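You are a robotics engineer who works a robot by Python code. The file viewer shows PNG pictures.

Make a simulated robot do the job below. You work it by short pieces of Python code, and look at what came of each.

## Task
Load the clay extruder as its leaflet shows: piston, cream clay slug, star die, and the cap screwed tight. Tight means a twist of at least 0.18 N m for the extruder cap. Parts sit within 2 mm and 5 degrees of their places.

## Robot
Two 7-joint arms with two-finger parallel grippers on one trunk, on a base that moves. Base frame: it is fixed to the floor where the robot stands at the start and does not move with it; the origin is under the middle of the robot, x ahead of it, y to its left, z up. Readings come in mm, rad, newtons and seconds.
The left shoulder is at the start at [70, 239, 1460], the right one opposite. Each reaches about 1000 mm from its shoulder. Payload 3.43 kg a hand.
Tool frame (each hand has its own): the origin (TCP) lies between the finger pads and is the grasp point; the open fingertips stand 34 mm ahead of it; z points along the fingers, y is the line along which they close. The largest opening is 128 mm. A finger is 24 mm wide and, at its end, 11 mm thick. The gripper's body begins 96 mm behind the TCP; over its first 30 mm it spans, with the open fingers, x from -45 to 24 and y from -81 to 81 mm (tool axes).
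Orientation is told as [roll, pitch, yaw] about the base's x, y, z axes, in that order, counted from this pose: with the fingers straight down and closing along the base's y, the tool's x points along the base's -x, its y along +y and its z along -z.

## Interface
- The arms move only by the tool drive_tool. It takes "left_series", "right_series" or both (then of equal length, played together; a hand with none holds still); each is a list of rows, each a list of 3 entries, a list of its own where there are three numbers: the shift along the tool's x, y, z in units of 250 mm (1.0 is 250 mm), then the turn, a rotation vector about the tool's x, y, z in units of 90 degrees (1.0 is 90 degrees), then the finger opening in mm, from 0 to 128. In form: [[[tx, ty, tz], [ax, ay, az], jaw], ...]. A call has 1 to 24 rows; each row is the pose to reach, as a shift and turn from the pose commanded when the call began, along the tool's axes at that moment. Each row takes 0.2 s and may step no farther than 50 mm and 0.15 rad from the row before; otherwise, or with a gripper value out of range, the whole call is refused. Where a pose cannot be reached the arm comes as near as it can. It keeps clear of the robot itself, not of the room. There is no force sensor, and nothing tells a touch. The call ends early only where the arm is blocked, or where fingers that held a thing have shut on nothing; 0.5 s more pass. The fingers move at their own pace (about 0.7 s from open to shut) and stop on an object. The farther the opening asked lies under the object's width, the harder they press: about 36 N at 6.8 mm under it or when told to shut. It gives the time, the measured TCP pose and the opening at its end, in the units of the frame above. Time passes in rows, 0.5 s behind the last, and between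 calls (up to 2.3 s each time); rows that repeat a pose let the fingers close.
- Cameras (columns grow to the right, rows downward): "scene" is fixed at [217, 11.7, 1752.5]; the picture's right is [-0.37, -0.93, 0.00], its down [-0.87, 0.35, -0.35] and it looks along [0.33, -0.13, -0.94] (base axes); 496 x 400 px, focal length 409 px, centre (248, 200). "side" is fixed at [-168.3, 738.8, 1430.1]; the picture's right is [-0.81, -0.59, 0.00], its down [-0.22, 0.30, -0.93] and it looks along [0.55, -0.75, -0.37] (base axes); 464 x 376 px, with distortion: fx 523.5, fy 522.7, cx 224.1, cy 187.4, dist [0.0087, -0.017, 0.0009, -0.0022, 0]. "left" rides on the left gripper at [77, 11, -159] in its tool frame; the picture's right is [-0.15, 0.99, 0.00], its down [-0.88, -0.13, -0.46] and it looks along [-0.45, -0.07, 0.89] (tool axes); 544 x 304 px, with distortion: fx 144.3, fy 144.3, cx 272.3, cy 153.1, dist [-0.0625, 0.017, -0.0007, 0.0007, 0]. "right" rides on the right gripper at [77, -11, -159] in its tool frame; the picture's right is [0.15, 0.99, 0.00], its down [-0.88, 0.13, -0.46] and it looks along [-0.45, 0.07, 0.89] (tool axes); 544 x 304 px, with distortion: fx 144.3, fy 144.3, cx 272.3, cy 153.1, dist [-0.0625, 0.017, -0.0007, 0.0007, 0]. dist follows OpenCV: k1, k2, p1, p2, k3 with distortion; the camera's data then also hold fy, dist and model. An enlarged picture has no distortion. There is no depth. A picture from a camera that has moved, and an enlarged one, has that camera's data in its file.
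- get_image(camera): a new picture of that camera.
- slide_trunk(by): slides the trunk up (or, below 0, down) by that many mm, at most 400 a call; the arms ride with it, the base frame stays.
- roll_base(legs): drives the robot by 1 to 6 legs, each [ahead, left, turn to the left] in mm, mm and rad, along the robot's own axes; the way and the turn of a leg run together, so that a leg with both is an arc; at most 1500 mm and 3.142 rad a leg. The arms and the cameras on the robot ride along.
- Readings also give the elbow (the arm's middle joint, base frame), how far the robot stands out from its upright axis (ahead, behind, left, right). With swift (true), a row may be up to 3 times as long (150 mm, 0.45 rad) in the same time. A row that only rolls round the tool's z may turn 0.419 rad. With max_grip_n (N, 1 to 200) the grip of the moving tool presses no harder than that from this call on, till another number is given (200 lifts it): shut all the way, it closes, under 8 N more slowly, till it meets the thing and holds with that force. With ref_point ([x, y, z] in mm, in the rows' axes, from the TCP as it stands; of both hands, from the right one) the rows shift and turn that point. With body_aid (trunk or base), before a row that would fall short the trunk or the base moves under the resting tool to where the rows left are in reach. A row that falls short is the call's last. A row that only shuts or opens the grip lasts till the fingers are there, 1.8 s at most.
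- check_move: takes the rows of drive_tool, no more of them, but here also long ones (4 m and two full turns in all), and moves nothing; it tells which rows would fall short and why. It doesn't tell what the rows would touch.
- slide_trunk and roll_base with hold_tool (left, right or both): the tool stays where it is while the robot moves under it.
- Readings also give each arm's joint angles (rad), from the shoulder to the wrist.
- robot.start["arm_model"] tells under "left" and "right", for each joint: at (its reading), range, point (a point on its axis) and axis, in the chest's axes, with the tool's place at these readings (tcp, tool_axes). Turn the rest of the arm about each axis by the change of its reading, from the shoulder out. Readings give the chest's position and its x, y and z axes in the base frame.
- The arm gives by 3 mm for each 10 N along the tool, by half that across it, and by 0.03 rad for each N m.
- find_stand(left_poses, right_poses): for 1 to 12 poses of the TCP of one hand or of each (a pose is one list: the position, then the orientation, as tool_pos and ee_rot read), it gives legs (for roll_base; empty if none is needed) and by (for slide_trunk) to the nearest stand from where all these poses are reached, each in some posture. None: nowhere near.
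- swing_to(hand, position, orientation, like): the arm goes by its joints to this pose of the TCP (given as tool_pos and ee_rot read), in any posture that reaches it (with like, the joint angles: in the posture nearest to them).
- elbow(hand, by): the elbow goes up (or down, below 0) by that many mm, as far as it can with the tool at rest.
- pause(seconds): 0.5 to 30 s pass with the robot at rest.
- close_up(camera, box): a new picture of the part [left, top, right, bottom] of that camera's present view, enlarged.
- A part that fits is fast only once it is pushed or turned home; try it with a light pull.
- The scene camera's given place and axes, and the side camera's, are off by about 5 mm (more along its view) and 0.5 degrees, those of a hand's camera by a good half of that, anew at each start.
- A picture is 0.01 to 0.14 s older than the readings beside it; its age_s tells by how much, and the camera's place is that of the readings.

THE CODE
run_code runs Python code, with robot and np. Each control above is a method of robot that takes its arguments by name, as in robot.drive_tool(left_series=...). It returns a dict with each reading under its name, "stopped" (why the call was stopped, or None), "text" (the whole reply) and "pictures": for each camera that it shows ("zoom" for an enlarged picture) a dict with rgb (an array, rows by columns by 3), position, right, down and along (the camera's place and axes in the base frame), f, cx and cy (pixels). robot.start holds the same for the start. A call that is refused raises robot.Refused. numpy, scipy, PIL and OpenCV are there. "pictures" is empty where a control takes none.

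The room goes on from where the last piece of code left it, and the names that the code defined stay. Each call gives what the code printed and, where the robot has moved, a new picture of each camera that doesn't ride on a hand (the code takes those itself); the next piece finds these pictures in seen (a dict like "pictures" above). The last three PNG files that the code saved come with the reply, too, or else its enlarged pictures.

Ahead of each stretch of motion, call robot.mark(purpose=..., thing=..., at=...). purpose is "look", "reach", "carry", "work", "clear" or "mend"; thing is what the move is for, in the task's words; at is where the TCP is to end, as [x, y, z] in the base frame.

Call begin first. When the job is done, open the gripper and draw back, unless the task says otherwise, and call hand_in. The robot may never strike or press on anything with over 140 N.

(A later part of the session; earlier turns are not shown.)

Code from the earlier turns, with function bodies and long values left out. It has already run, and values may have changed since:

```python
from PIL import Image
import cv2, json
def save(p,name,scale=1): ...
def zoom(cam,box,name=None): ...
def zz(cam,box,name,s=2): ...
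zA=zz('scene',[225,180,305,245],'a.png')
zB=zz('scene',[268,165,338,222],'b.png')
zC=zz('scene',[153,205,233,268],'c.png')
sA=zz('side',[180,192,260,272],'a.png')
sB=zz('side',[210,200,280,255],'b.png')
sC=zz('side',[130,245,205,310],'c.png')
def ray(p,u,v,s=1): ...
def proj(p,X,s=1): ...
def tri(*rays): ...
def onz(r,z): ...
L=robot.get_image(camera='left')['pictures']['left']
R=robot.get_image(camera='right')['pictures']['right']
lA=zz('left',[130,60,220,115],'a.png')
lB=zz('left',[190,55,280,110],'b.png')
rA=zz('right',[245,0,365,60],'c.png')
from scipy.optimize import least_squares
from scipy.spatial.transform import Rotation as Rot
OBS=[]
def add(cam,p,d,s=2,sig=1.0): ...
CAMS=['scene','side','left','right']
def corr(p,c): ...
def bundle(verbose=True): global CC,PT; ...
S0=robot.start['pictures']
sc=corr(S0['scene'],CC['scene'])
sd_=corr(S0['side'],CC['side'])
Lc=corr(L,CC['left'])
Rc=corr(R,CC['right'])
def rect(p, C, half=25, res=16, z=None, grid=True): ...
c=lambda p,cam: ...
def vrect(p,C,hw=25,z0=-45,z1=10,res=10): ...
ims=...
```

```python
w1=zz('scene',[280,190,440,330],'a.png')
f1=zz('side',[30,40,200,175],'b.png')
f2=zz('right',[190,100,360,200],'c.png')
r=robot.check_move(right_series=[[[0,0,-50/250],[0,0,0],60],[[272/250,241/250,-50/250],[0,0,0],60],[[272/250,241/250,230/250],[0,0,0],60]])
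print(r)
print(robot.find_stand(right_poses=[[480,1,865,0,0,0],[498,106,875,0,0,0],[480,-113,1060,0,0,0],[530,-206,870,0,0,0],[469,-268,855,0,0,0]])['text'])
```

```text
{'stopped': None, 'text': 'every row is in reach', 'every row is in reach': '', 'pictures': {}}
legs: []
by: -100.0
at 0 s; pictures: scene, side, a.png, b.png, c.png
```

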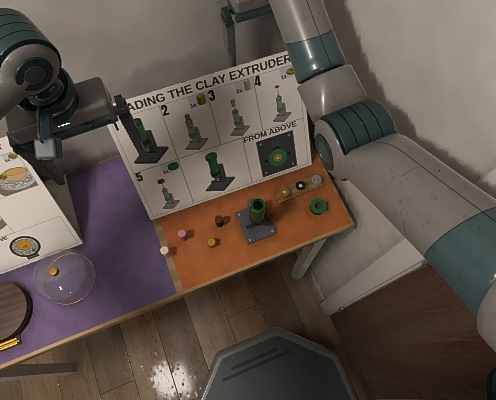

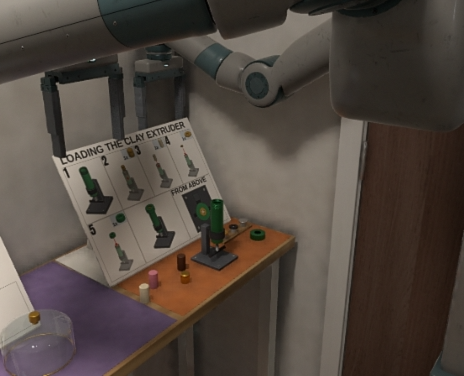

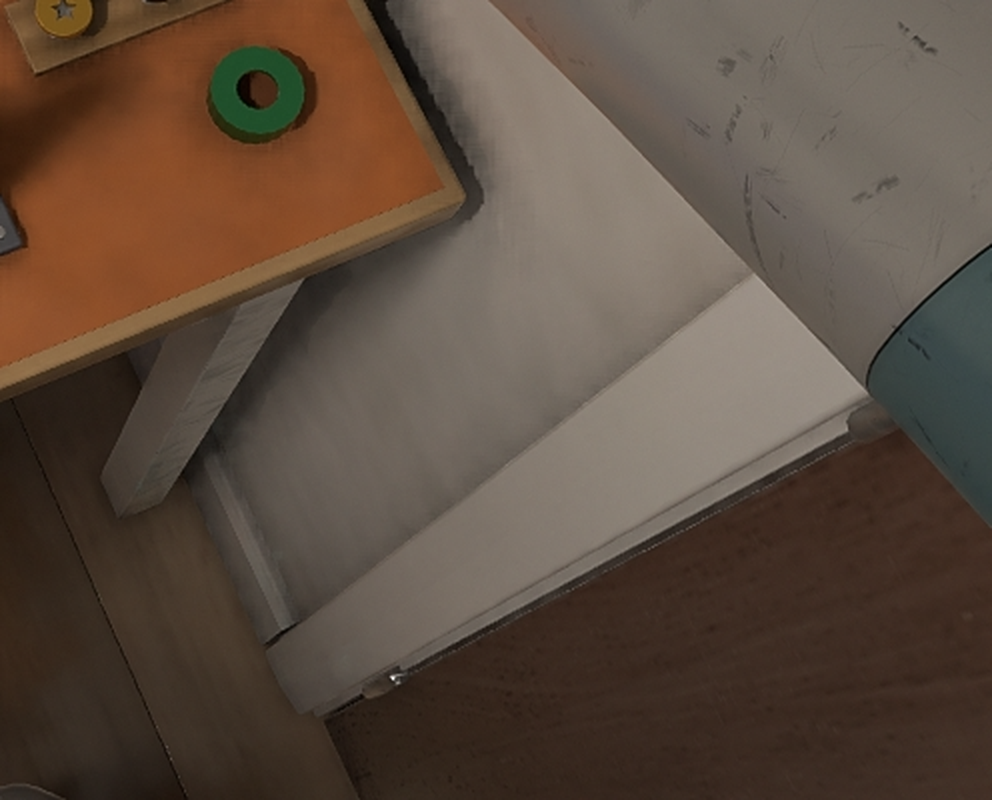

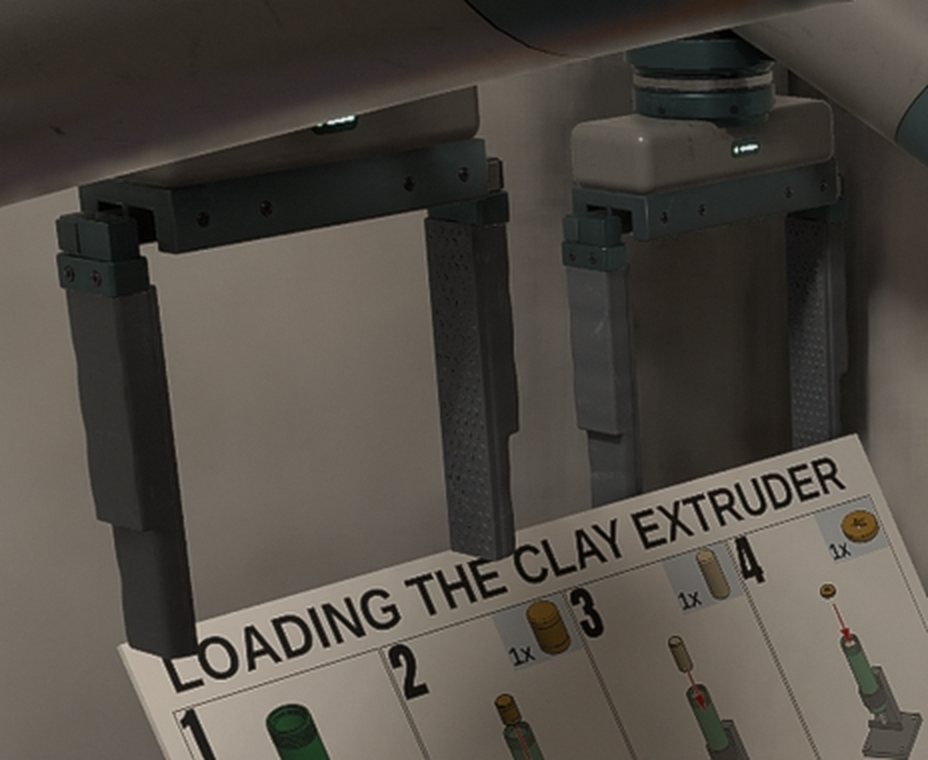

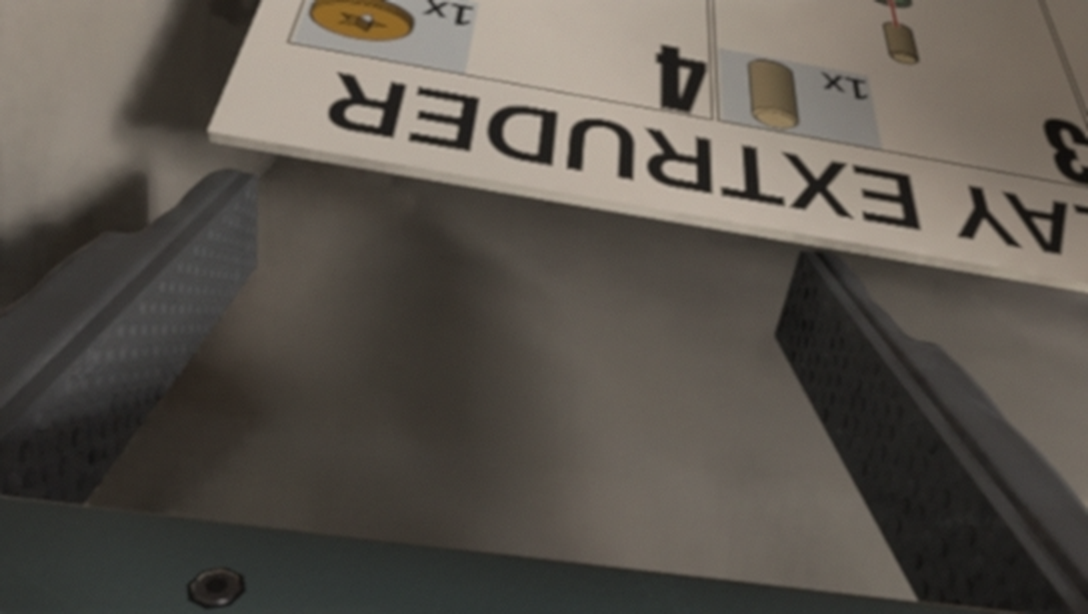

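```python
w=c(w1,'scene')
for n,uv in dict(skirt0=(190,490),skirt1=(265,645),frame=(300,712),door0=(325,718),door1=(358,798),leg=(122,517),leg2=(160,505)).items(): print(n,onz(ray(w,*uv,2),0))
print('corner',onz(ray(w,463,199,2),818))
# door frame edge at wall: plane from scene, ray from side
o,d1=ray(w,298,622,2);_,d2=ray(w,750,275,2);n=np.cross(d1,d2)
for uv in [(341,120),(333,250),(325,370)]:
    o2,e=ray(sd_,*uv);print(o2+e*((o-o2)@n)/(e@n))
# back wall
AM=robot.start['arm_model']
def fk(hand,q,st=None):
    st=st or robot.start
    m=AM[hand];Rm=np.eye(3);t=np.zeros(3);pts=[]
    for i in range(7):
        p=np.array(m['point'][i]);a=np.array(m['axis'][i]);a=a/np.linalg.norm(a)
        pts.append(Rm@p+t)
        Ri=Rot.from_rotvec(a*(q[i]-m['at'][i])).as_matrix()
        t=Rm@(p-Ri@p)+t;Rm=Rm@Ri
    tcp=Rm@np.array(m['tcp'])+t;ax=Rm@np.array(m['tool_axes']).T
    C=np.array(st['chest axes']).T;cp=np.array(st['chest position'])
    return C@tcp+cp,C@ax,np.array(pts)@C.T+cp
R0=np.diag([-1.,1,-1])
def Rof(rpy): return Rot.from_euler('xyz',rpy).as_matrix()@R0
def ik(hand,P,rpy,q0,st=None,ey=None):
    lo,hi=np.array(AM[hand]['range']).T
    def f(q):
        t,a,pts=fk(hand,q,st)
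        r=np.r_[t-P,300*Rot.from_matrix(a@Rof(rpy).T).as_rotvec(),0.5*(q-q0)]
        if ey is not None: r=np.r_[r,0.02*(pts[3][1]-ey)]
        return r
    s=least_squares(f,np.clip(q0,lo+1e-3,hi-1e-3),bounds=(lo,hi))
    return s.x,np.linalg.norm(s.fun[:6]),fk(hand,s.x,st)[2][3]
qr=np.array(robot.start['right_joint angles']);ql=np.array(robot.start['left_joint angles'])
print(fk('right',qr))
for P in [[480,1,865],[498,106,875],[480,-113,1060],[480,-113,1000],[530,-206,870],[469,-268,855],[469,-268,1020],[600,-150,1150]]:
    print(P,*ik('right',np.array(P),[0,0,0],qr,ey=-200)); print('   L',*ik('left',np.array(P),[0,0,0],ql))
```

```text
skirt0 [ 425.672 -335.098    0.   ]
skirt1 [ 301.806 -337.654    0.   ]
frame [ 249.325 -340.456    0.   ]
door0 [ 238.682 -355.377    0.   ]
door1 [ 179.938 -352.642    0.   ]
leg [ 426.609 -279.463    0.   ]
leg2 [ 423.988 -309.526    0.   ]
corner [ 395.972 -330.957  818.   ]
[ 301.451 -340.576 1134.381]
[ 311.126 -381.552  782.655]
[ 320.586 -421.693  364.983]
(array([ 747.843, -239.963, 1105.434]), array([[-1.   ,  0.001,  0.003],
       [ 0.001,  1.   , -0.001],
       [-0.003, -0.001, -1.   ]]), array([[  70.603, -163.   , 1459.741],
       [  70.603, -239.2  , 1459.764],
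       [ 172.427, -241.843, 1381.375],
       [ 429.976, -246.981, 1224.44 ],
       [ 541.168, -245.482, 1241.88 ],
       [ 747.18 , -239.831, 1341.443],
       [ 747.292, -239.885, 1286.441]]))
[480, 1, 865] [ 0.27  -0.053 -0.626  1.553  0.119 -1.802  0.646] 0.0012395113186194093 [ 210.123 -197.599 1055.536]
   L [ 0.841  0.256 -1.556  1.556 -2.281  1.403 -1.785] 0.0008166731331609339 [ 386.047  316.547 1178.349]
[498, 106, 875] [ 0.616 -0.054 -1.135  1.301  0.531 -1.628  1.094] 0.006722870733176277 [ 328.259 -186.327 1120.038]
   L [ 0.85   0.473 -1.516  1.664 -2.242  1.366 -1.898] 0.0007539013673809407 [ 369.332  405.973 1199.535]
[480, -113, 1060] [ 0.717  0.441 -0.951  2.054  0.921 -2.007  1.217] 0.0745307098773326 [ 347.046 -397.923 1171.703]
   L [ 1.091  0.036 -1.453  1.675 -2.042  1.707 -1.564] 0.0006658978960842179 [ 453.246  222.72  1265.093]
[480, -113, 1000] [ 0.523  0.363 -0.818  1.971  0.687 -2.007  1.009] 0.08218733117462827 [ 294.207 -369.059 1116.642]
   L [ 1.014  0.036 -1.5    1.595 -2.126  1.625 -1.618] 0.000716088295219055 [ 436.378  222.375 1235.019]
[530, -206, 870] [ 0.222 -0.092  0.021  1.612 -0.097 -1.831 -0.026] 0.0010803570456250286 [ 196.451 -200.719 1050.77 ]
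   L [ 0.921 -0.306 -1.586  0.797 -2.158  1.285 -1.948] 0.003641849048089397 [ 387.823   79.611 1218.214]
[469, -268, 855] [ 0.092 -0.103  0.192  1.756 -0.123 -1.825 -0.214] 0.001230330014972232 [ 141.838 -201.208 1037.772]
   L [ 0.822 -0.401 -1.571  0.784 -2.283  1.294 -1.859] 9.184243792783173 [ 350.184   42.231 1200.062]
[469, -268, 1020] [ 0.372  0.611 -0.515  2.087  0.79  -2.007  0.775] 0.1297100266491598 [ 227.933 -471.678 1134.503]
   L [ 1.066 -0.341 -1.527  1.165 -2.092  1.574 -1.647] 0.0016151782750208862 [ 415.102   65.538 1271.113]
[600, -150, 1150] [ 0.987  0.446 -0.897  1.762  1.083 -2.007  1.024] 0.07731750884514052 [ 413.457 -401.073 1257.683]
   L [ 1.304 -0.101 -1.368  1.246 -1.898  1.696 -1.842] 0.0013114249707401955 [ 480.338  164.738 1354.431]
at 0 s; pictures: none, as the robot has not moved
```

```python
print('table far',onz(ray(Lc,600,306,2),818),onz(ray(sc,90,168),818),onz(ray(sd_,30,271),818))
for bx,by in [(-150,150),(-170,150),(-170,120),(-190,130)]:
    st=dict(robot.start);st['chest position']=np.array(robot.start['chest position'])+[bx,by,0]
    print(bx,by)
    for P in [[480,1,862],[498,106,875],[480,-113,1045],[480,-113,990],[530,-206,870],[469,-268,855],[469,-200,1030]]:
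        q,e,el=ik('right',np.array(P),[0,0,-np.pi/2],qr,st);print('  ',P,q,round(e,2),el)
for pit in [-7,-9,-11]:
    print(ik('right',np.array([760,-240,1150]),[0,np.radians(pit),0],qr))
print(robot.find_stand(right_poses=[[-800,-100,900,0,0,0]])['text'])
# leaflet star
A=np.array([577.16,-304.45,824.36]);B=np.array([590.42,115.74,823.9]);C_=np.array([729.7,-311.7,1081.7])
e1=(A-B)/np.linalg.norm(A-B);n=np.cross(e1,C_-A);n/=np.linalg.norm(n);e2=np.cross(n,e1)
z3=zz('scene',[255,130,301,182],'a.png');print(z3['f'])
```

```text
table far [790.149 211.685 818.   ] [784.055 218.515 818.   ] [790.082 172.519 818.   ]
-150 150
   [480, 1, 862] [ 0.494 -0.302  0.266  1.189 -0.387 -1.618  1.448] 0.0 [ 143.399   29.988 1112.277]
   [498, 106, 875] [ 0.571 -0.385  0.154  1.012 -0.406 -1.569  1.649] 0.0 [ 163.526   66.83  1141.592]
   [480, -113, 1045] [ 0.69  -0.344  0.537  1.583 -0.652 -2.007  1.005] 0.0 [ 202.596   39.681 1162.345]
   [480, -113, 990] [ 0.579 -0.225  0.377  1.503 -0.418 -1.965  1.19 ] 0.0 [ 175.884   -5.539 1124.469]
   [530, -206, 870] [ 0.661  0.022  0.37   0.93  -0.208 -1.563  1.263] 0.0 [ 207.476 -110.478 1140.639]
   [469, -268, 855] [ 0.535  0.046  0.49   1.12  -0.207 -1.618  1.111] 0.0 [ 163.326 -124.288 1106.997]
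   [469, -200, 1030] [ 0.684 -0.208  0.608  1.565 -0.574 -2.007  0.908] 0.0 [ 208.516  -19.1   1148.669]
-170 150
   [480, 1, 862] [ 0.547 -0.276  0.254  1.094 -0.364 -1.589  1.481] 0.0 [ 143.245   19.674 1122.33 ]
   [498, 106, 875] [ 0.638 -0.358  0.145  0.897 -0.373 -1.53   1.684] 0.0 [ 166.465   56.289 1155.231]
   [480, -113, 1045] [ 0.708 -0.293  0.485  1.503 -0.581 -2.007  1.082] 0.0 [ 192.078   19.864 1163.562]
   [480, -113, 990] [ 0.619 -0.204  0.368  1.422 -0.398 -1.937  1.223] 0.0 [ 170.092  -14.113 1133.685]
   [530, -206, 870] [ 0.724  0.053  0.326  0.796 -0.176 -1.505  1.301] 0.0 [ 206.834 -122.535 1160.265]
   [469, -268, 855] [ 0.583  0.073  0.455  1.022 -0.188 -1.58   1.146] 0.0 [ 159.532 -134.821 1119.963]
   [469, -200, 1030] [ 0.693 -0.153  0.538  1.486 -0.492 -2.007  0.997] 0.0 [ 194.246  -40.699 1149.91 ]
-170 120
   [480, 1, 862] [ 0.552 -0.306  0.225  1.067 -0.376 -1.576  1.53 ] 0.0 [ 143.078    2.772 1126.718]
   [498, 106, 875] [ 0.662 -0.381  0.114  0.829 -0.37  -1.501  1.745] 0.0 [ 171.495   36.43  1164.829]
   [480, -113, 1045] [ 0.695 -0.328  0.445  1.505 -0.582 -2.007  1.132] 0.0 [ 185.801    5.287 1163.532]
   [480, -113, 990] [ 0.612 -0.244  0.34   1.424 -0.416 -1.932  1.261] 0.0 [ 166.067  -26.412 1134.942]
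   [530, -206, 870] [ 0.711  0.008  0.319  0.831 -0.201 -1.519  1.331] 0.0 [ 203.562 -132.915 1155.434]
   [469, -268, 855] [ 0.568  0.024  0.445  1.066 -0.215 -1.595  1.172] 0.0 [ 155.494 -143.52  1114.757]
   [469, -200, 1030] [ 0.683 -0.201  0.517  1.507 -0.515 -2.007  1.026] 0.0 [ 189.551  -49.347 1149.573]
-190 130
   [480, 1, 862] [ 0.609 -0.269  0.22   0.969 -0.344 -1.544  1.548] 0.0 [ 144.214   -2.355 1137.765]
   [498, 106, 875] [ 0.734 -0.343  0.104  0.707 -0.326 -1.454  1.766] 0.0 [ 175.636   31.695 1181.029]
   [480, -113, 1045] [ 0.718 -0.253  0.388  1.421 -0.486 -2.007  1.205] 0.0 [ 178.259  -13.818 1164.99 ]
   [480, -113, 990] [ 0.656 -0.208  0.34   1.337 -0.388 -1.904  1.281] 0.0 [ 162.104  -31.32  1144.675]
   [530, -206, 870] [ 0.792  0.057  0.267  0.656 -0.151 -1.44   1.361] 0.0 [ 206.702 -142.364 1182.01 ]
   [469, -268, 855] [ 0.624  0.068  0.412  0.944 -0.184 -1.547  1.199] 0.0 [ 154.065 -151.582 1131.112]
   [469, -200, 1030] [ 0.697 -0.116  0.433  1.418 -0.396 -2.007  1.121] 0.0 [ 177.318  -73.232 1151.13 ]
(array([ 0.936,  0.128, -0.216,  1.228,  0.27 , -2.007,  0.175]), np.float64(0.0030022439097558296), array([ 432.434, -286.872, 1233.064]))
(array([ 0.907,  0.077, -0.124,  1.27 ,  0.156, -2.007,  0.105]), np.float64(0.0025349342778376565), array([ 427.196, -268.343, 1221.9  ]))
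(array([ 0.882,  0.024, -0.035,  1.309,  0.045, -1.998,  0.031]), np.float64(0.00032821666650350505), array([ 422.098, -248.422, 1212.876]))
legs: [[-300.0, 75.0, 0.0]]
by: -100.0
3143.9
at 0 s; pictures: scene, side, a.png
```

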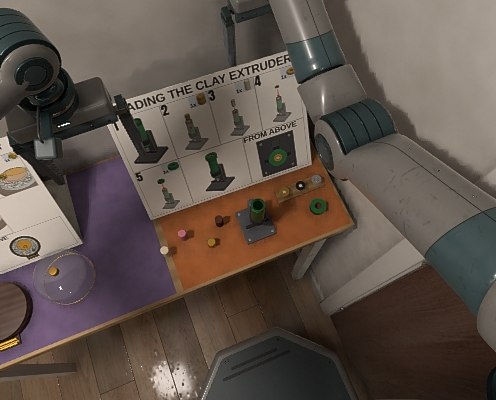

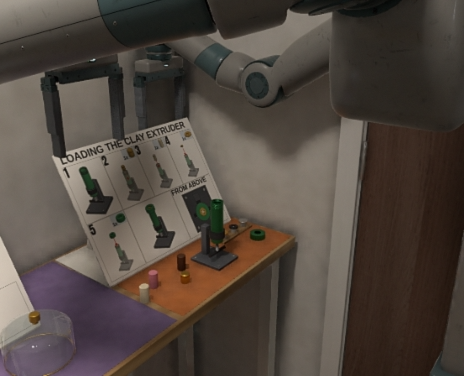

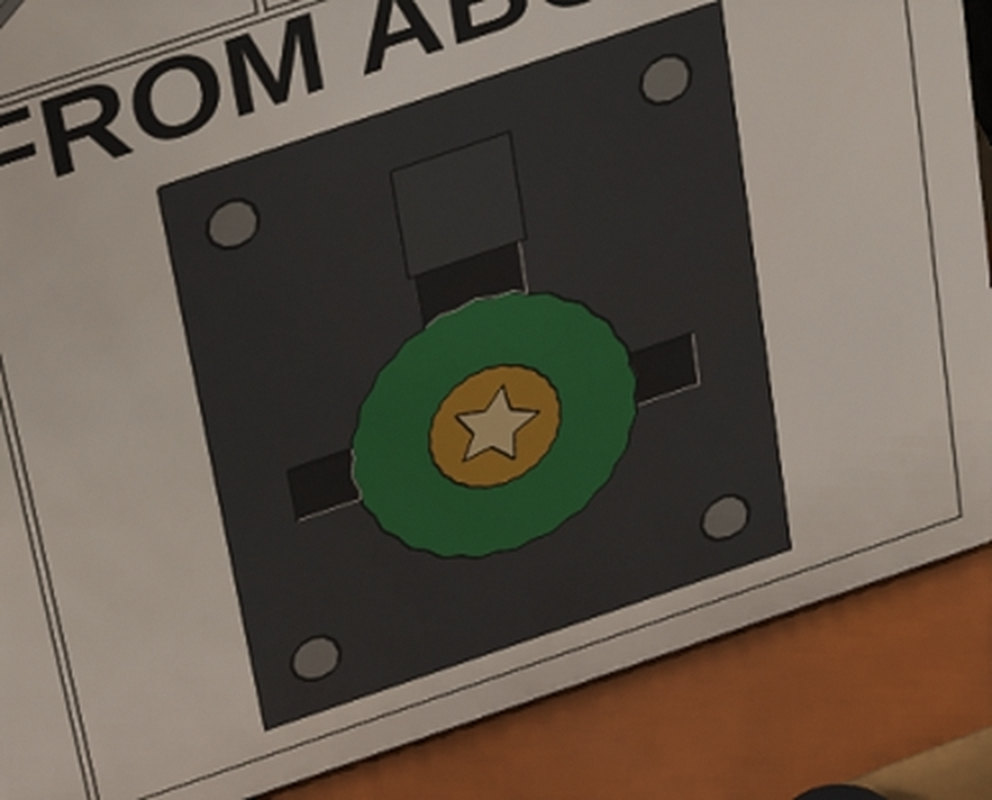

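```python
LAST=robot.start
CMD=dict(p=np.array(LAST['right_tool_pos'],float),R=Rof(LAST['right_ee_rot']),j=128.)
def show(r):
    global LAST;LAST=r
    print('stopped',r['stopped'],'| t',r['clock'],'| pos',r['right_tool_pos'],'rot',r['right_ee_rot'],'open',r['right_opening'],'\n q',r['right_joint angles'],'elbow',r['right_elbow'],'chest',r['chest position'],'cmd',CMD['p'])
def rows_of(poses):
    return [[list(map(float,CMD['R'].T@(p-CMD['p'])/250)),list(map(float,Rot.from_matrix(CMD['R'].T@Rm).as_rotvec()/(np.pi/2))),float(j)] for p,Rm,j in poses]
def play(poses,check=False,**kw):
    rows=rows_of(poses)
    if check: return print(len(rows),robot.check_move(right_series=rows)['text'])
    r=robot.drive_tool(right_series=rows,**kw)
    CMD.update(p=np.array(poses[-1][0],float),R=poses[-1][1],j=poses[-1][2]);show(r);return r
def path(*wps):
    # wps: (pos, rpy or matrix or None, jaw or None, nrows)
    out=[];p,Rm,j=CMD['p'],CMD['R'],CMD['j']
    for P,rpy,J,n in wps:
        P=np.array(P,float);R2=Rm if rpy is None else (rpy if np.shape(rpy)==(3,3) else Rof(rpy));J=j if J is None else J
        rv=Rot.from_matrix(Rm.T@R2).as_rotvec()
        for k in range(1,n+1):
            t=k/n;out.append((p+(P-p)*t,Rm@Rot.from_rotvec(rv*t).as_matrix(),J))
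        p,Rm,j=P,R2,J
    return out
robot.mark(purpose='reach',thing='piston',at=[755,-232,1148])
r=play(path(([755,-232,1148],[0,np.radians(-11),0],44,3)))
print(r['pictures'].keys())
```

```text
stopped None | t 1.4 | pos [753.5, -230.3, 1147.0] rot [-0.003, -0.196, -0.002] open 44.3 
 q [0.859, 0.061, -0.113, 1.372, 0.129, -2.021, 0.11] elbow [417.6, -259.8, 1204.5] chest [7.7, 0.8, 1459.9] cmd [ 755. -232. 1148.]
dict_keys([])
at 1 s; pictures: scene, side
```

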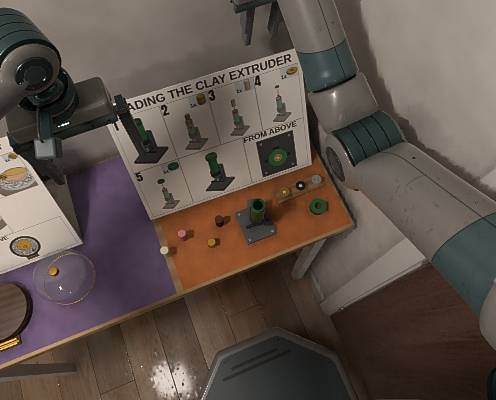

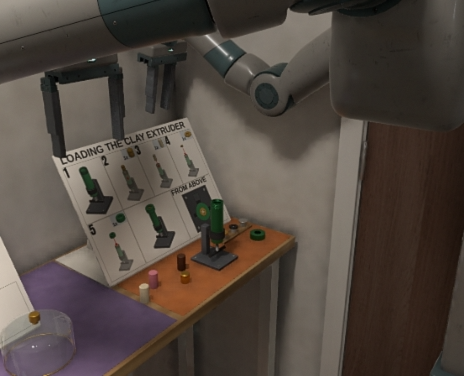

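```python
robot.mark(purpose='reach',thing='piston',at=[580,-80,1147])
r=robot.roll_base(legs=[[-175,150,0]]);show(r);print(r['robot x, y, heading'],r['left_tool_pos'],r['chest axes'])
CMD.update(p=np.array(r['right_tool_pos'],float),R=Rof(r['right_ee_rot']))
R1=robot.get_image(camera='right')['pictures']['right'];save(R1,'a.png',2)
for cam in ['scene','side']:
    p=robot.get_image(camera=cam)['pictures'][cam];print(cam,p['position'],p['along'])
```

```text
stopped None | t 4.2 | pos [574.9, -84.4, 1148.6] rot [0.0, -0.193, -0.008] open 44.3 
 q [0.86, 0.061, -0.113, 1.37, 0.129, -2.023, 0.11] elbow [237.0, -111.3, 1205.1] chest [-170.6, 152.3, 1460.5] cmd [ 755. -232. 1148.]
[-178.1, 150.9, -0.009] [414.7, 275.9, 1168.3] [[1.0, -0.0075, -0.0051], [0.0075, 1.0, 0.0], [0.0051, 0.0, 1.0]]
scene [ 217.    11.7 1752.5] [ 0.329 -0.133 -0.935]
side [-168.3  738.8 1430.1] [ 0.551 -0.749 -0.368]
at 4 s; pictures: scene, side, a.png
```

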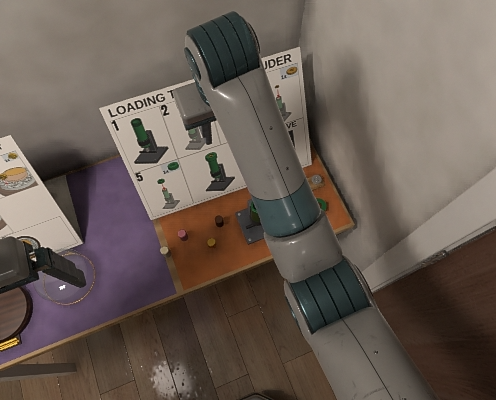

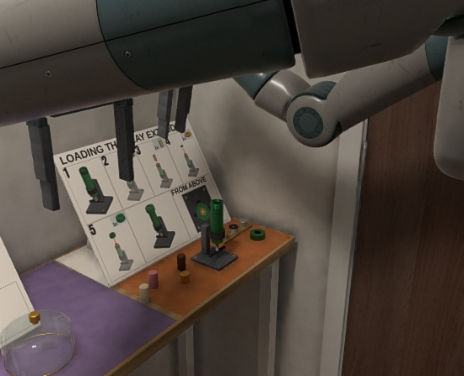

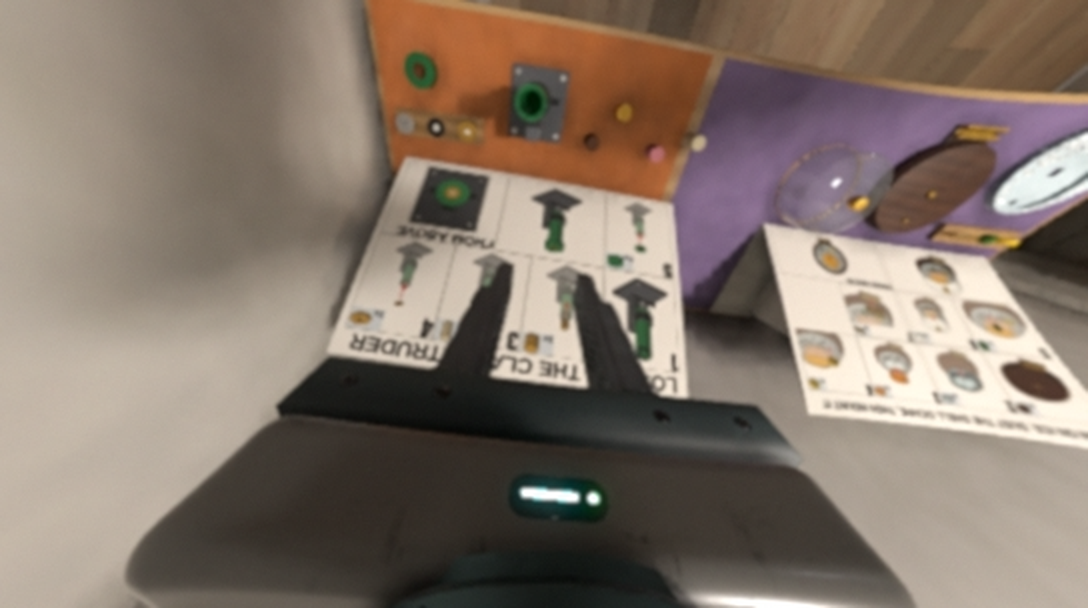

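```python
r1A=zz('right',[192,18,292,76],'a.png')
r1B=zz('right',[260,30,360,88],'b.png')
r1C=zz('right',[225,115,320,170],'c.png')
print(LAST['right_tool_pos'],LAST['right_ee_rot'],r1A['position'],r1A['right'],r1A['down'],r1A['along'])
def mount(p,st):
    Rt=Rof(st['right_ee_rot']);return Rt.T@(p['position']-np.array(st['right_tool_pos'])),Rt.T@np.stack([p['right'],p['down'],p['along']],1)
print(mount(r1A,LAST));print(mount(rA,robot.start))
print(robot.get_image(camera='right').keys())
```

```text
[574.9, -84.4, 1148.6] [0.0, -0.193, -0.008] [ 467.5  -94.6 1290.4] [-0.135  0.99  -0.031] [0.776 0.125 0.618] [ 0.616  0.059 -0.786]
(array([  78.125,  -11.059, -159.751]), array([[ 0.146, -0.879, -0.453],
       [ 0.989,  0.131,  0.064],
       [ 0.003, -0.458,  0.889]]))
(array([  77.701,  -10.394, -160.855]), array([[ 0.149, -0.881, -0.45 ],
       [ 0.989,  0.133,  0.068],
       [ 0.   , -0.455,  0.891]]))
dict_keys(['stopped', 'text', 'taken', 'pictures'])
at 4 s; pictures: a.png, b.png, c.png
```

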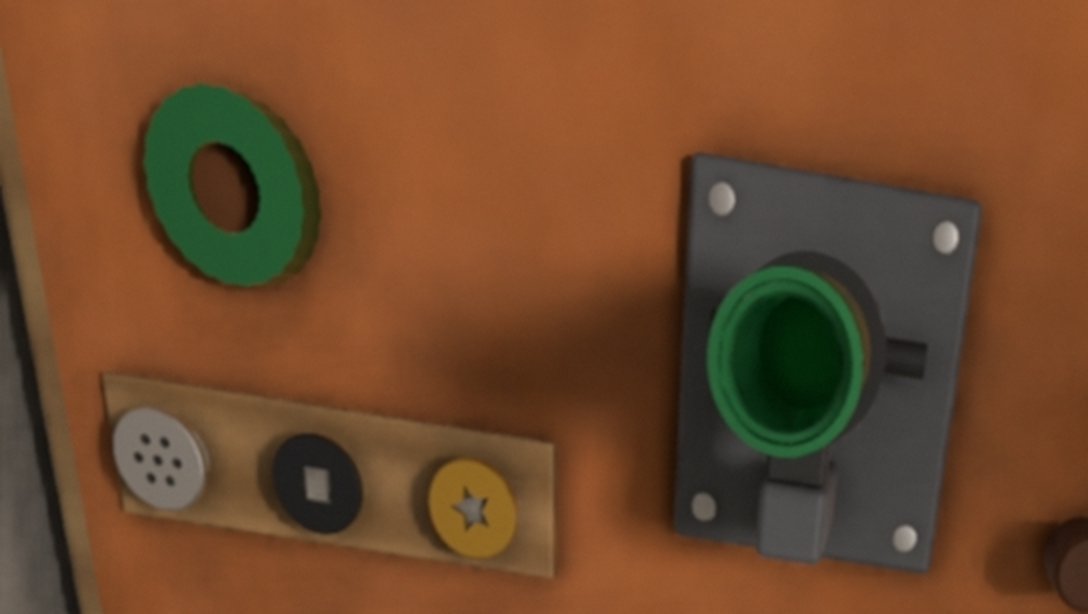

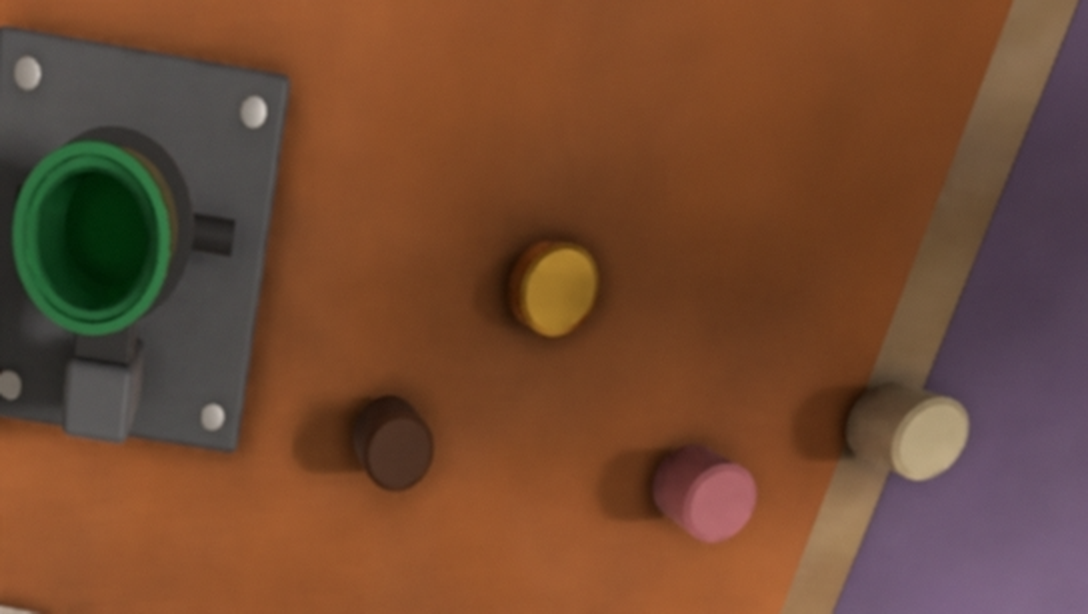

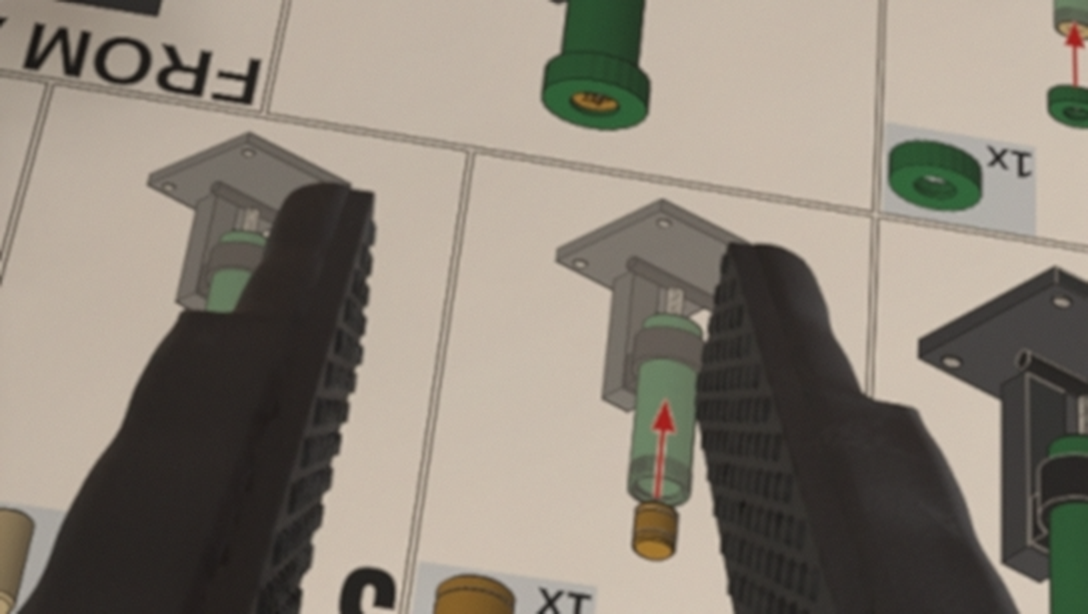

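```python
add('right',r1A,dict(barrel=(785,362),cap=(224,188),silver=(158,460),black=(316,484),star=(471,509),b3=(722,199),b2=(945,237),b1=(904,538),rackc=(553,443),rackd=(103,374)))
add('right',r1B,dict(b3=(28,73),b2=(253,112),b1=(212,416),piston=(560,290),brown=(398,451),pink=(720,502),cream=(932,438)))
bundle()
def curve(pts,rpy,J,n,ease=True):
    # Bezier from the commanded place through control points; the turn is spread evenly
    P=np.array([CMD['p']]+[np.array(p,float) for p in pts]);R2=CMD['R'] if rpy is None else (rpy if np.shape(rpy)==(3,3) else Rof(rpy))
    rv=Rot.from_matrix(CMD['R'].T@R2).as_rotvec();J=CMD['j'] if J is None else J
    def bz(t):
        Q=P.copy()
        while len(Q)>1: Q=Q[:-1]*(1-t)+Q[1:]*t
        return Q[0]
    T=np.linspace(0,1,400);B=np.array([bz(t) for t in T]);s=np.r_[0,np.cumsum(np.linalg.norm(np.diff(B,axis=0),axis=1))];s/=s[-1]
    out=[]
    for k in range(1,n+1):
        u=k/n;e=0.5*u+0.5*(3*u*u-2*u**3) if ease else u
        out.append((bz(np.interp(e,s,T)),CMD['R']@Rot.from_rotvec(rv*u).as_matrix(),J))
    return out
YW=[0,0,-np.pi/2]
P=PT['piston']
pl=curve([[P[0],P[1],1040],[P[0],P[1],900]],YW,44,11)
play(pl,check=True)
```

```text
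scene [ 0.396 -1.119  1.793] [ 0.276 -0.291  0.194]
side [2.441 0.6   7.501] [-0.045 -0.257 -0.052]
left [-0.655  0.435  0.394] [-0.11   0.089 -0.195]
right [ 2.111 -0.636  0.292] [0.273 0.042 0.023]
b1 [522.652 -83.781 831.778] [1.53  1.397 1.314]
b2 [455.25  -84.113 831.406] [1.518 1.404 1.386]
b3 [ 455.395 -141.511  831.78 ] [1.527 1.43  1.37 ]
barrel [ 480.98  -112.827  971.16 ] [1.409 1.289 1.269]
black [ 530.894 -246.625  844.296] [1.542 1.439 1.237]
brown [520.688 -33.356 858.338] [1.513 1.366 1.413]
cap [ 470.128 -266.041  836.361] [1.555 1.496 1.325]
cream [498.105 105.103 858.477] [1.509 1.349 1.555]
pink [520.407  56.051 858.566] [1.516 1.348 1.512]
piston [480.531   1.253 843.91 ] [1.509 1.371 1.442]
rackc [ 514.304 -184.883  827.966] [1.546 1.434 1.255]
rackd [ 514.866 -308.429  827.098] [1.574 1.493 1.262]
silver [ 531.233 -289.359  844.327] [1.551 1.461 1.242]
star [ 530.673 -203.894  844.574] [1.531 1.418 1.283]
rms 0.32635980239260576 [('right', 'barrel', array([0.624, 1.108])), ('right', 'rackd', array([-0.872, -0.106])), ('side', 'barrel', array([ 0.71 , -0.011])), ('left', 'b1', array([ 0.103, -0.688]))]
11 every row is in reach
at 4 s; pictures: scene, side
```

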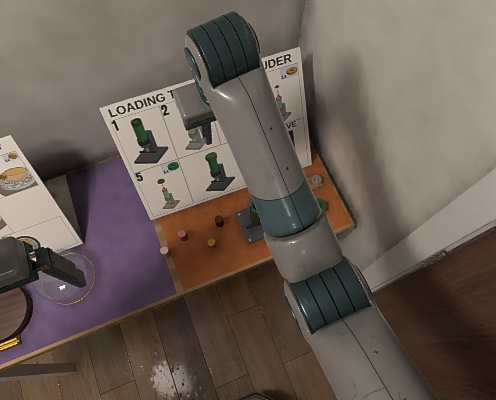

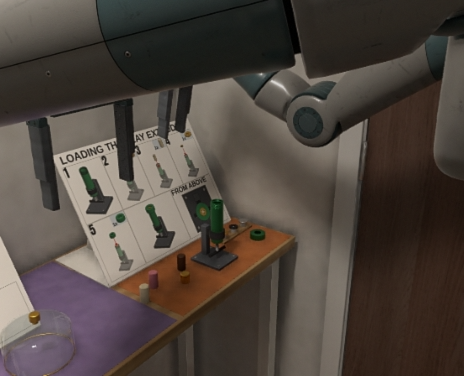

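```python
robot.mark(purpose='reach',thing='piston',at=[480.5,1.2,900])
r=play(pl);st2=r
R2=robot.get_image(camera='right')['pictures']['right'];save(R2,'a.png',2)
print(mount(R2,r))
def box_at(cam,X,w,h=None):
    p=robot.get_image(camera=cam)['pictures'][cam];H,W=p['rgb'].shape[:2];h=h or w*H/W
    u,v=proj(c(p,cam),X)[0];u=np.clip(u,w/2,W-w/2);v=np.clip(v,h/2,H-h/2)
    return [int(round(x)) for x in (u-w/2,v-h/2,u+w/2,v+h/2)]
s2=zz('side',box_at('side',PT['piston']+[0,0,20],75),'b.png')
r2A=zz('right',box_at('right',PT['piston']+[0,0,10],90),'c.png')
```

```text
stopped None | t 7.6 | pos [479.8, 4.2, 898.8] rot [0.003, -0.001, -1.572] open 44.3 
 q [0.543, -0.162, 0.003, 1.187, -0.143, -1.726, 1.623] elbow [138.3, -17.6, 1112.5] chest [-171.2, 153.2, 1458.6] cmd [480.531   1.253 900.   ]
(array([  75.626,  -12.215, -158.813]), array([[ 0.145, -0.882, -0.449],
       [ 0.989,  0.13 ,  0.065],
       [ 0.001, -0.454,  0.891]]))
at 8 s; pictures: scene, side, a.png, b.png, c.png
```

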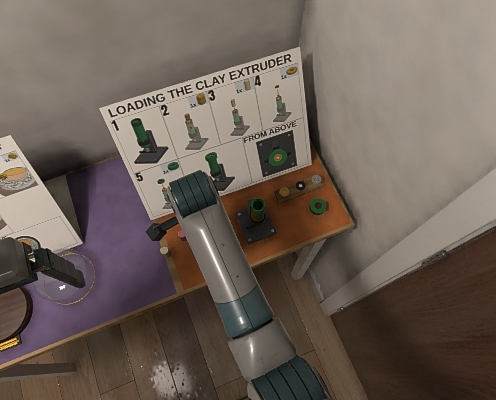

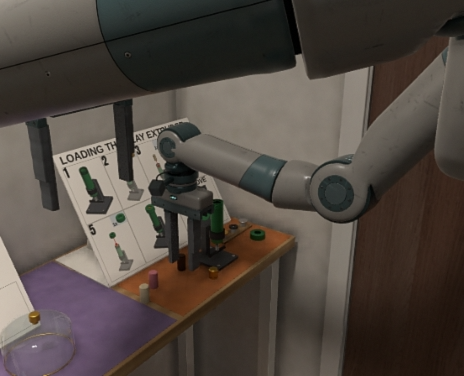

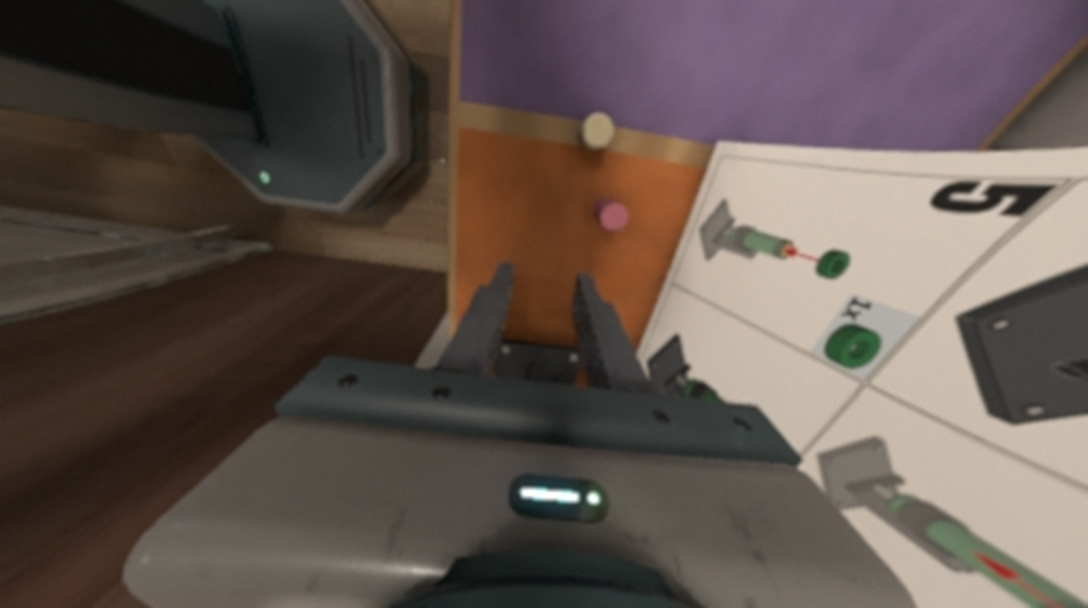

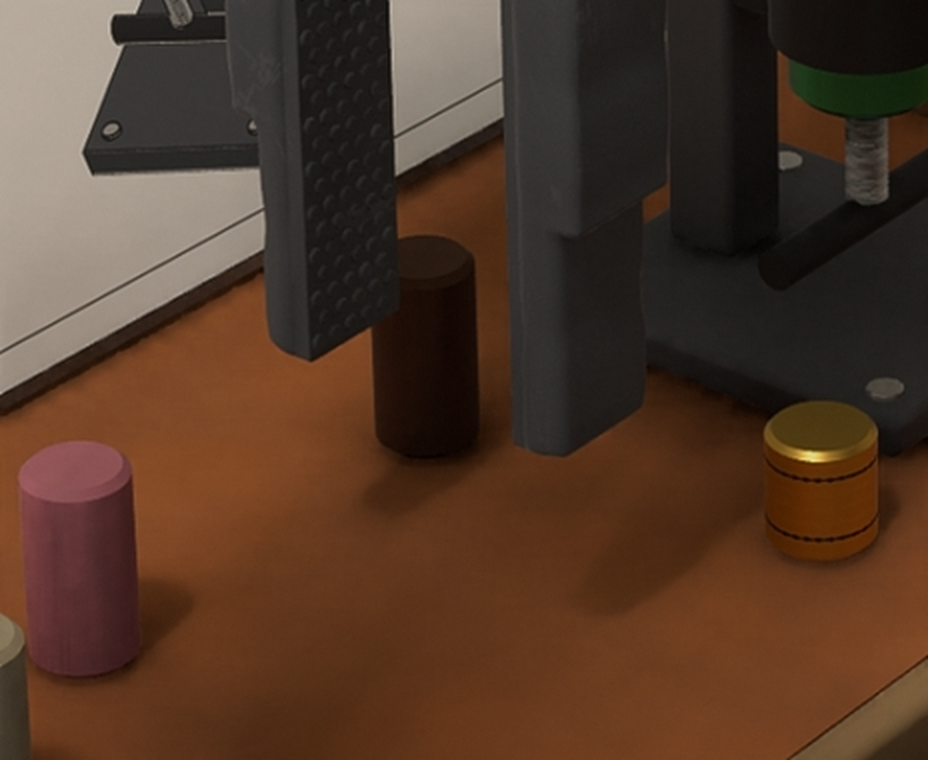

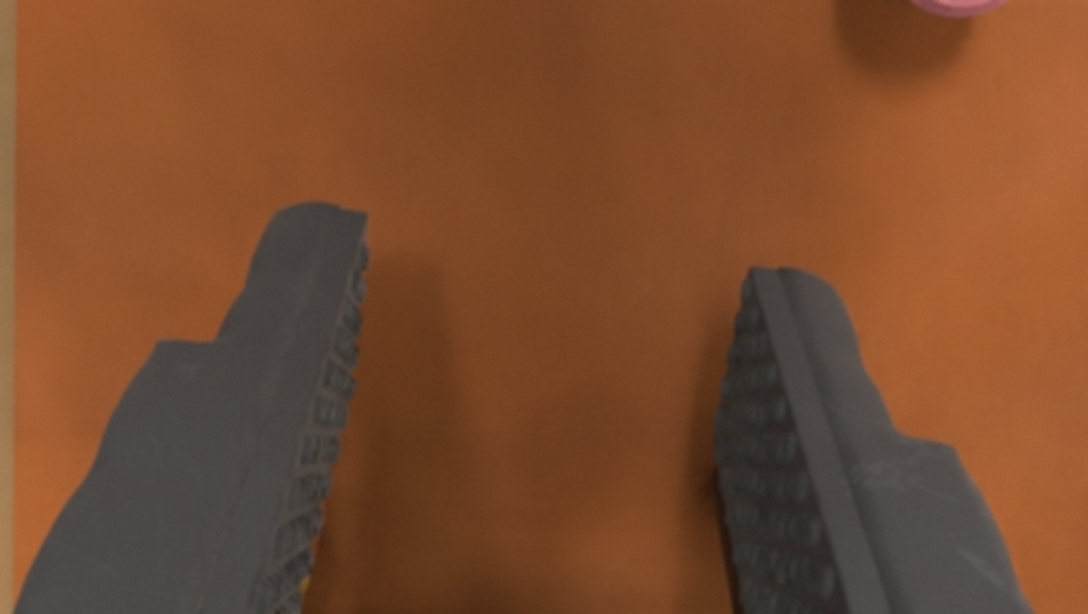

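```python
s2B=zz('side',[130,190,290,320],'a.png')
z2B=zz('scene',[225,165,345,262],'b.png')
r2B=zz('right',[225,125,325,200],'c.png')
X=onz(ray(c(s2,'side'),821,428,2),PT['piston'][2]);print(X)
print(onz(ray(c(s2,'side'),75,467,2),PT['pink'][2]),PT['pink'])
```

```text
[442.565 -48.723 843.91 ]
[520.726  56.051 858.566] [520.407  56.051 858.566]
at 8 s; pictures: a.png, b.png, c.png
```

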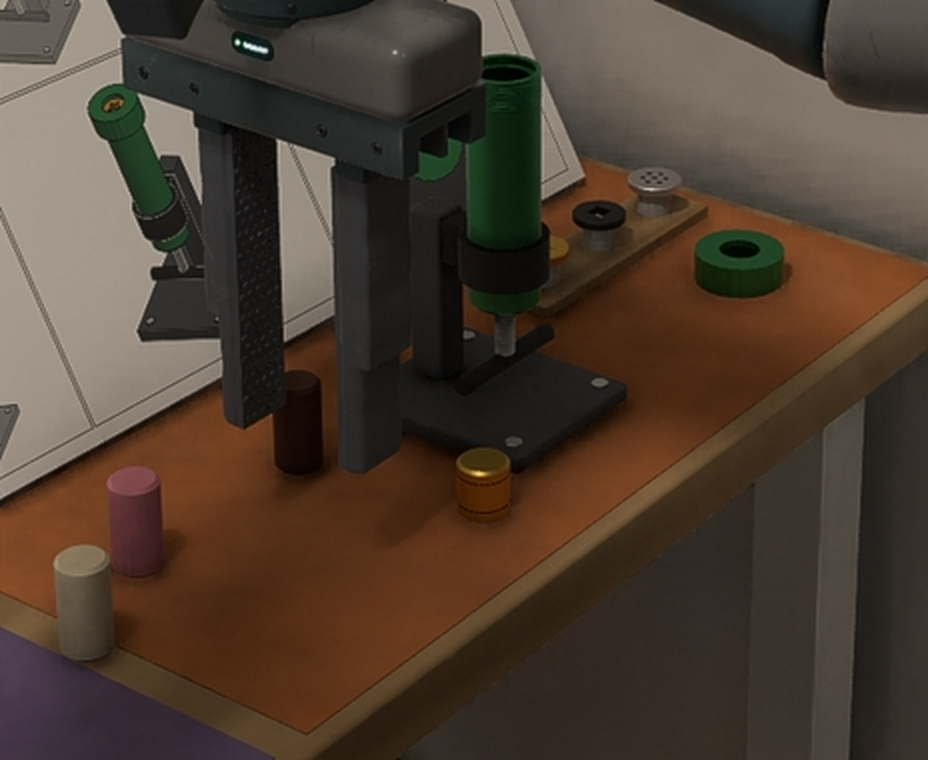

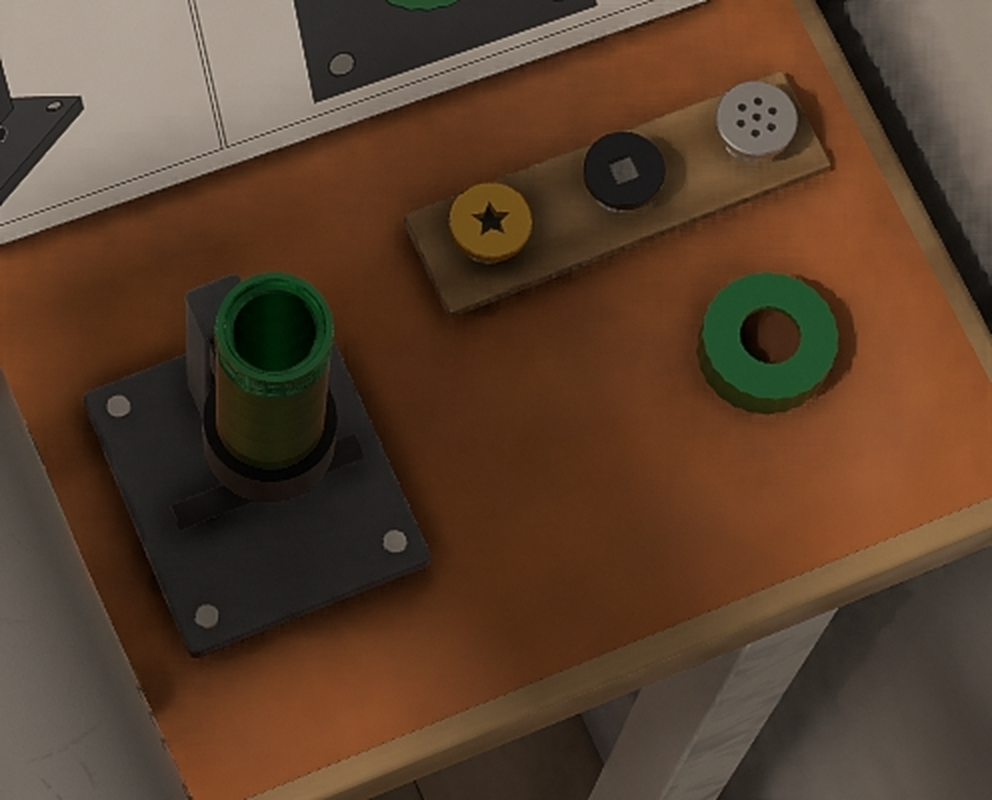

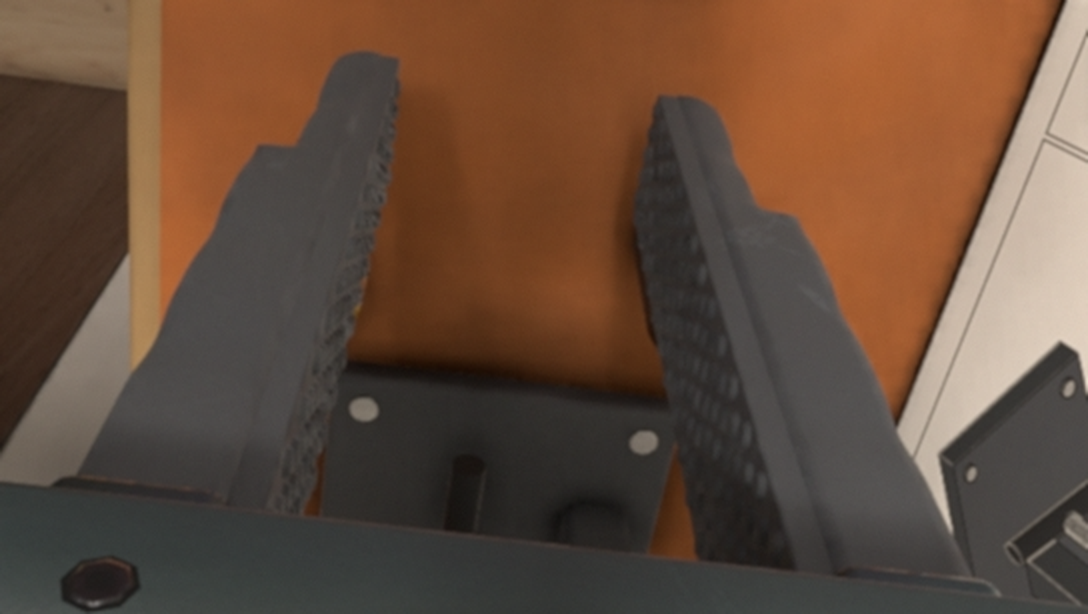

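```python
r2C=zz('right',[250,55,360,120],'a.png')
```

```text
at 8 s; pictures: a.png
```

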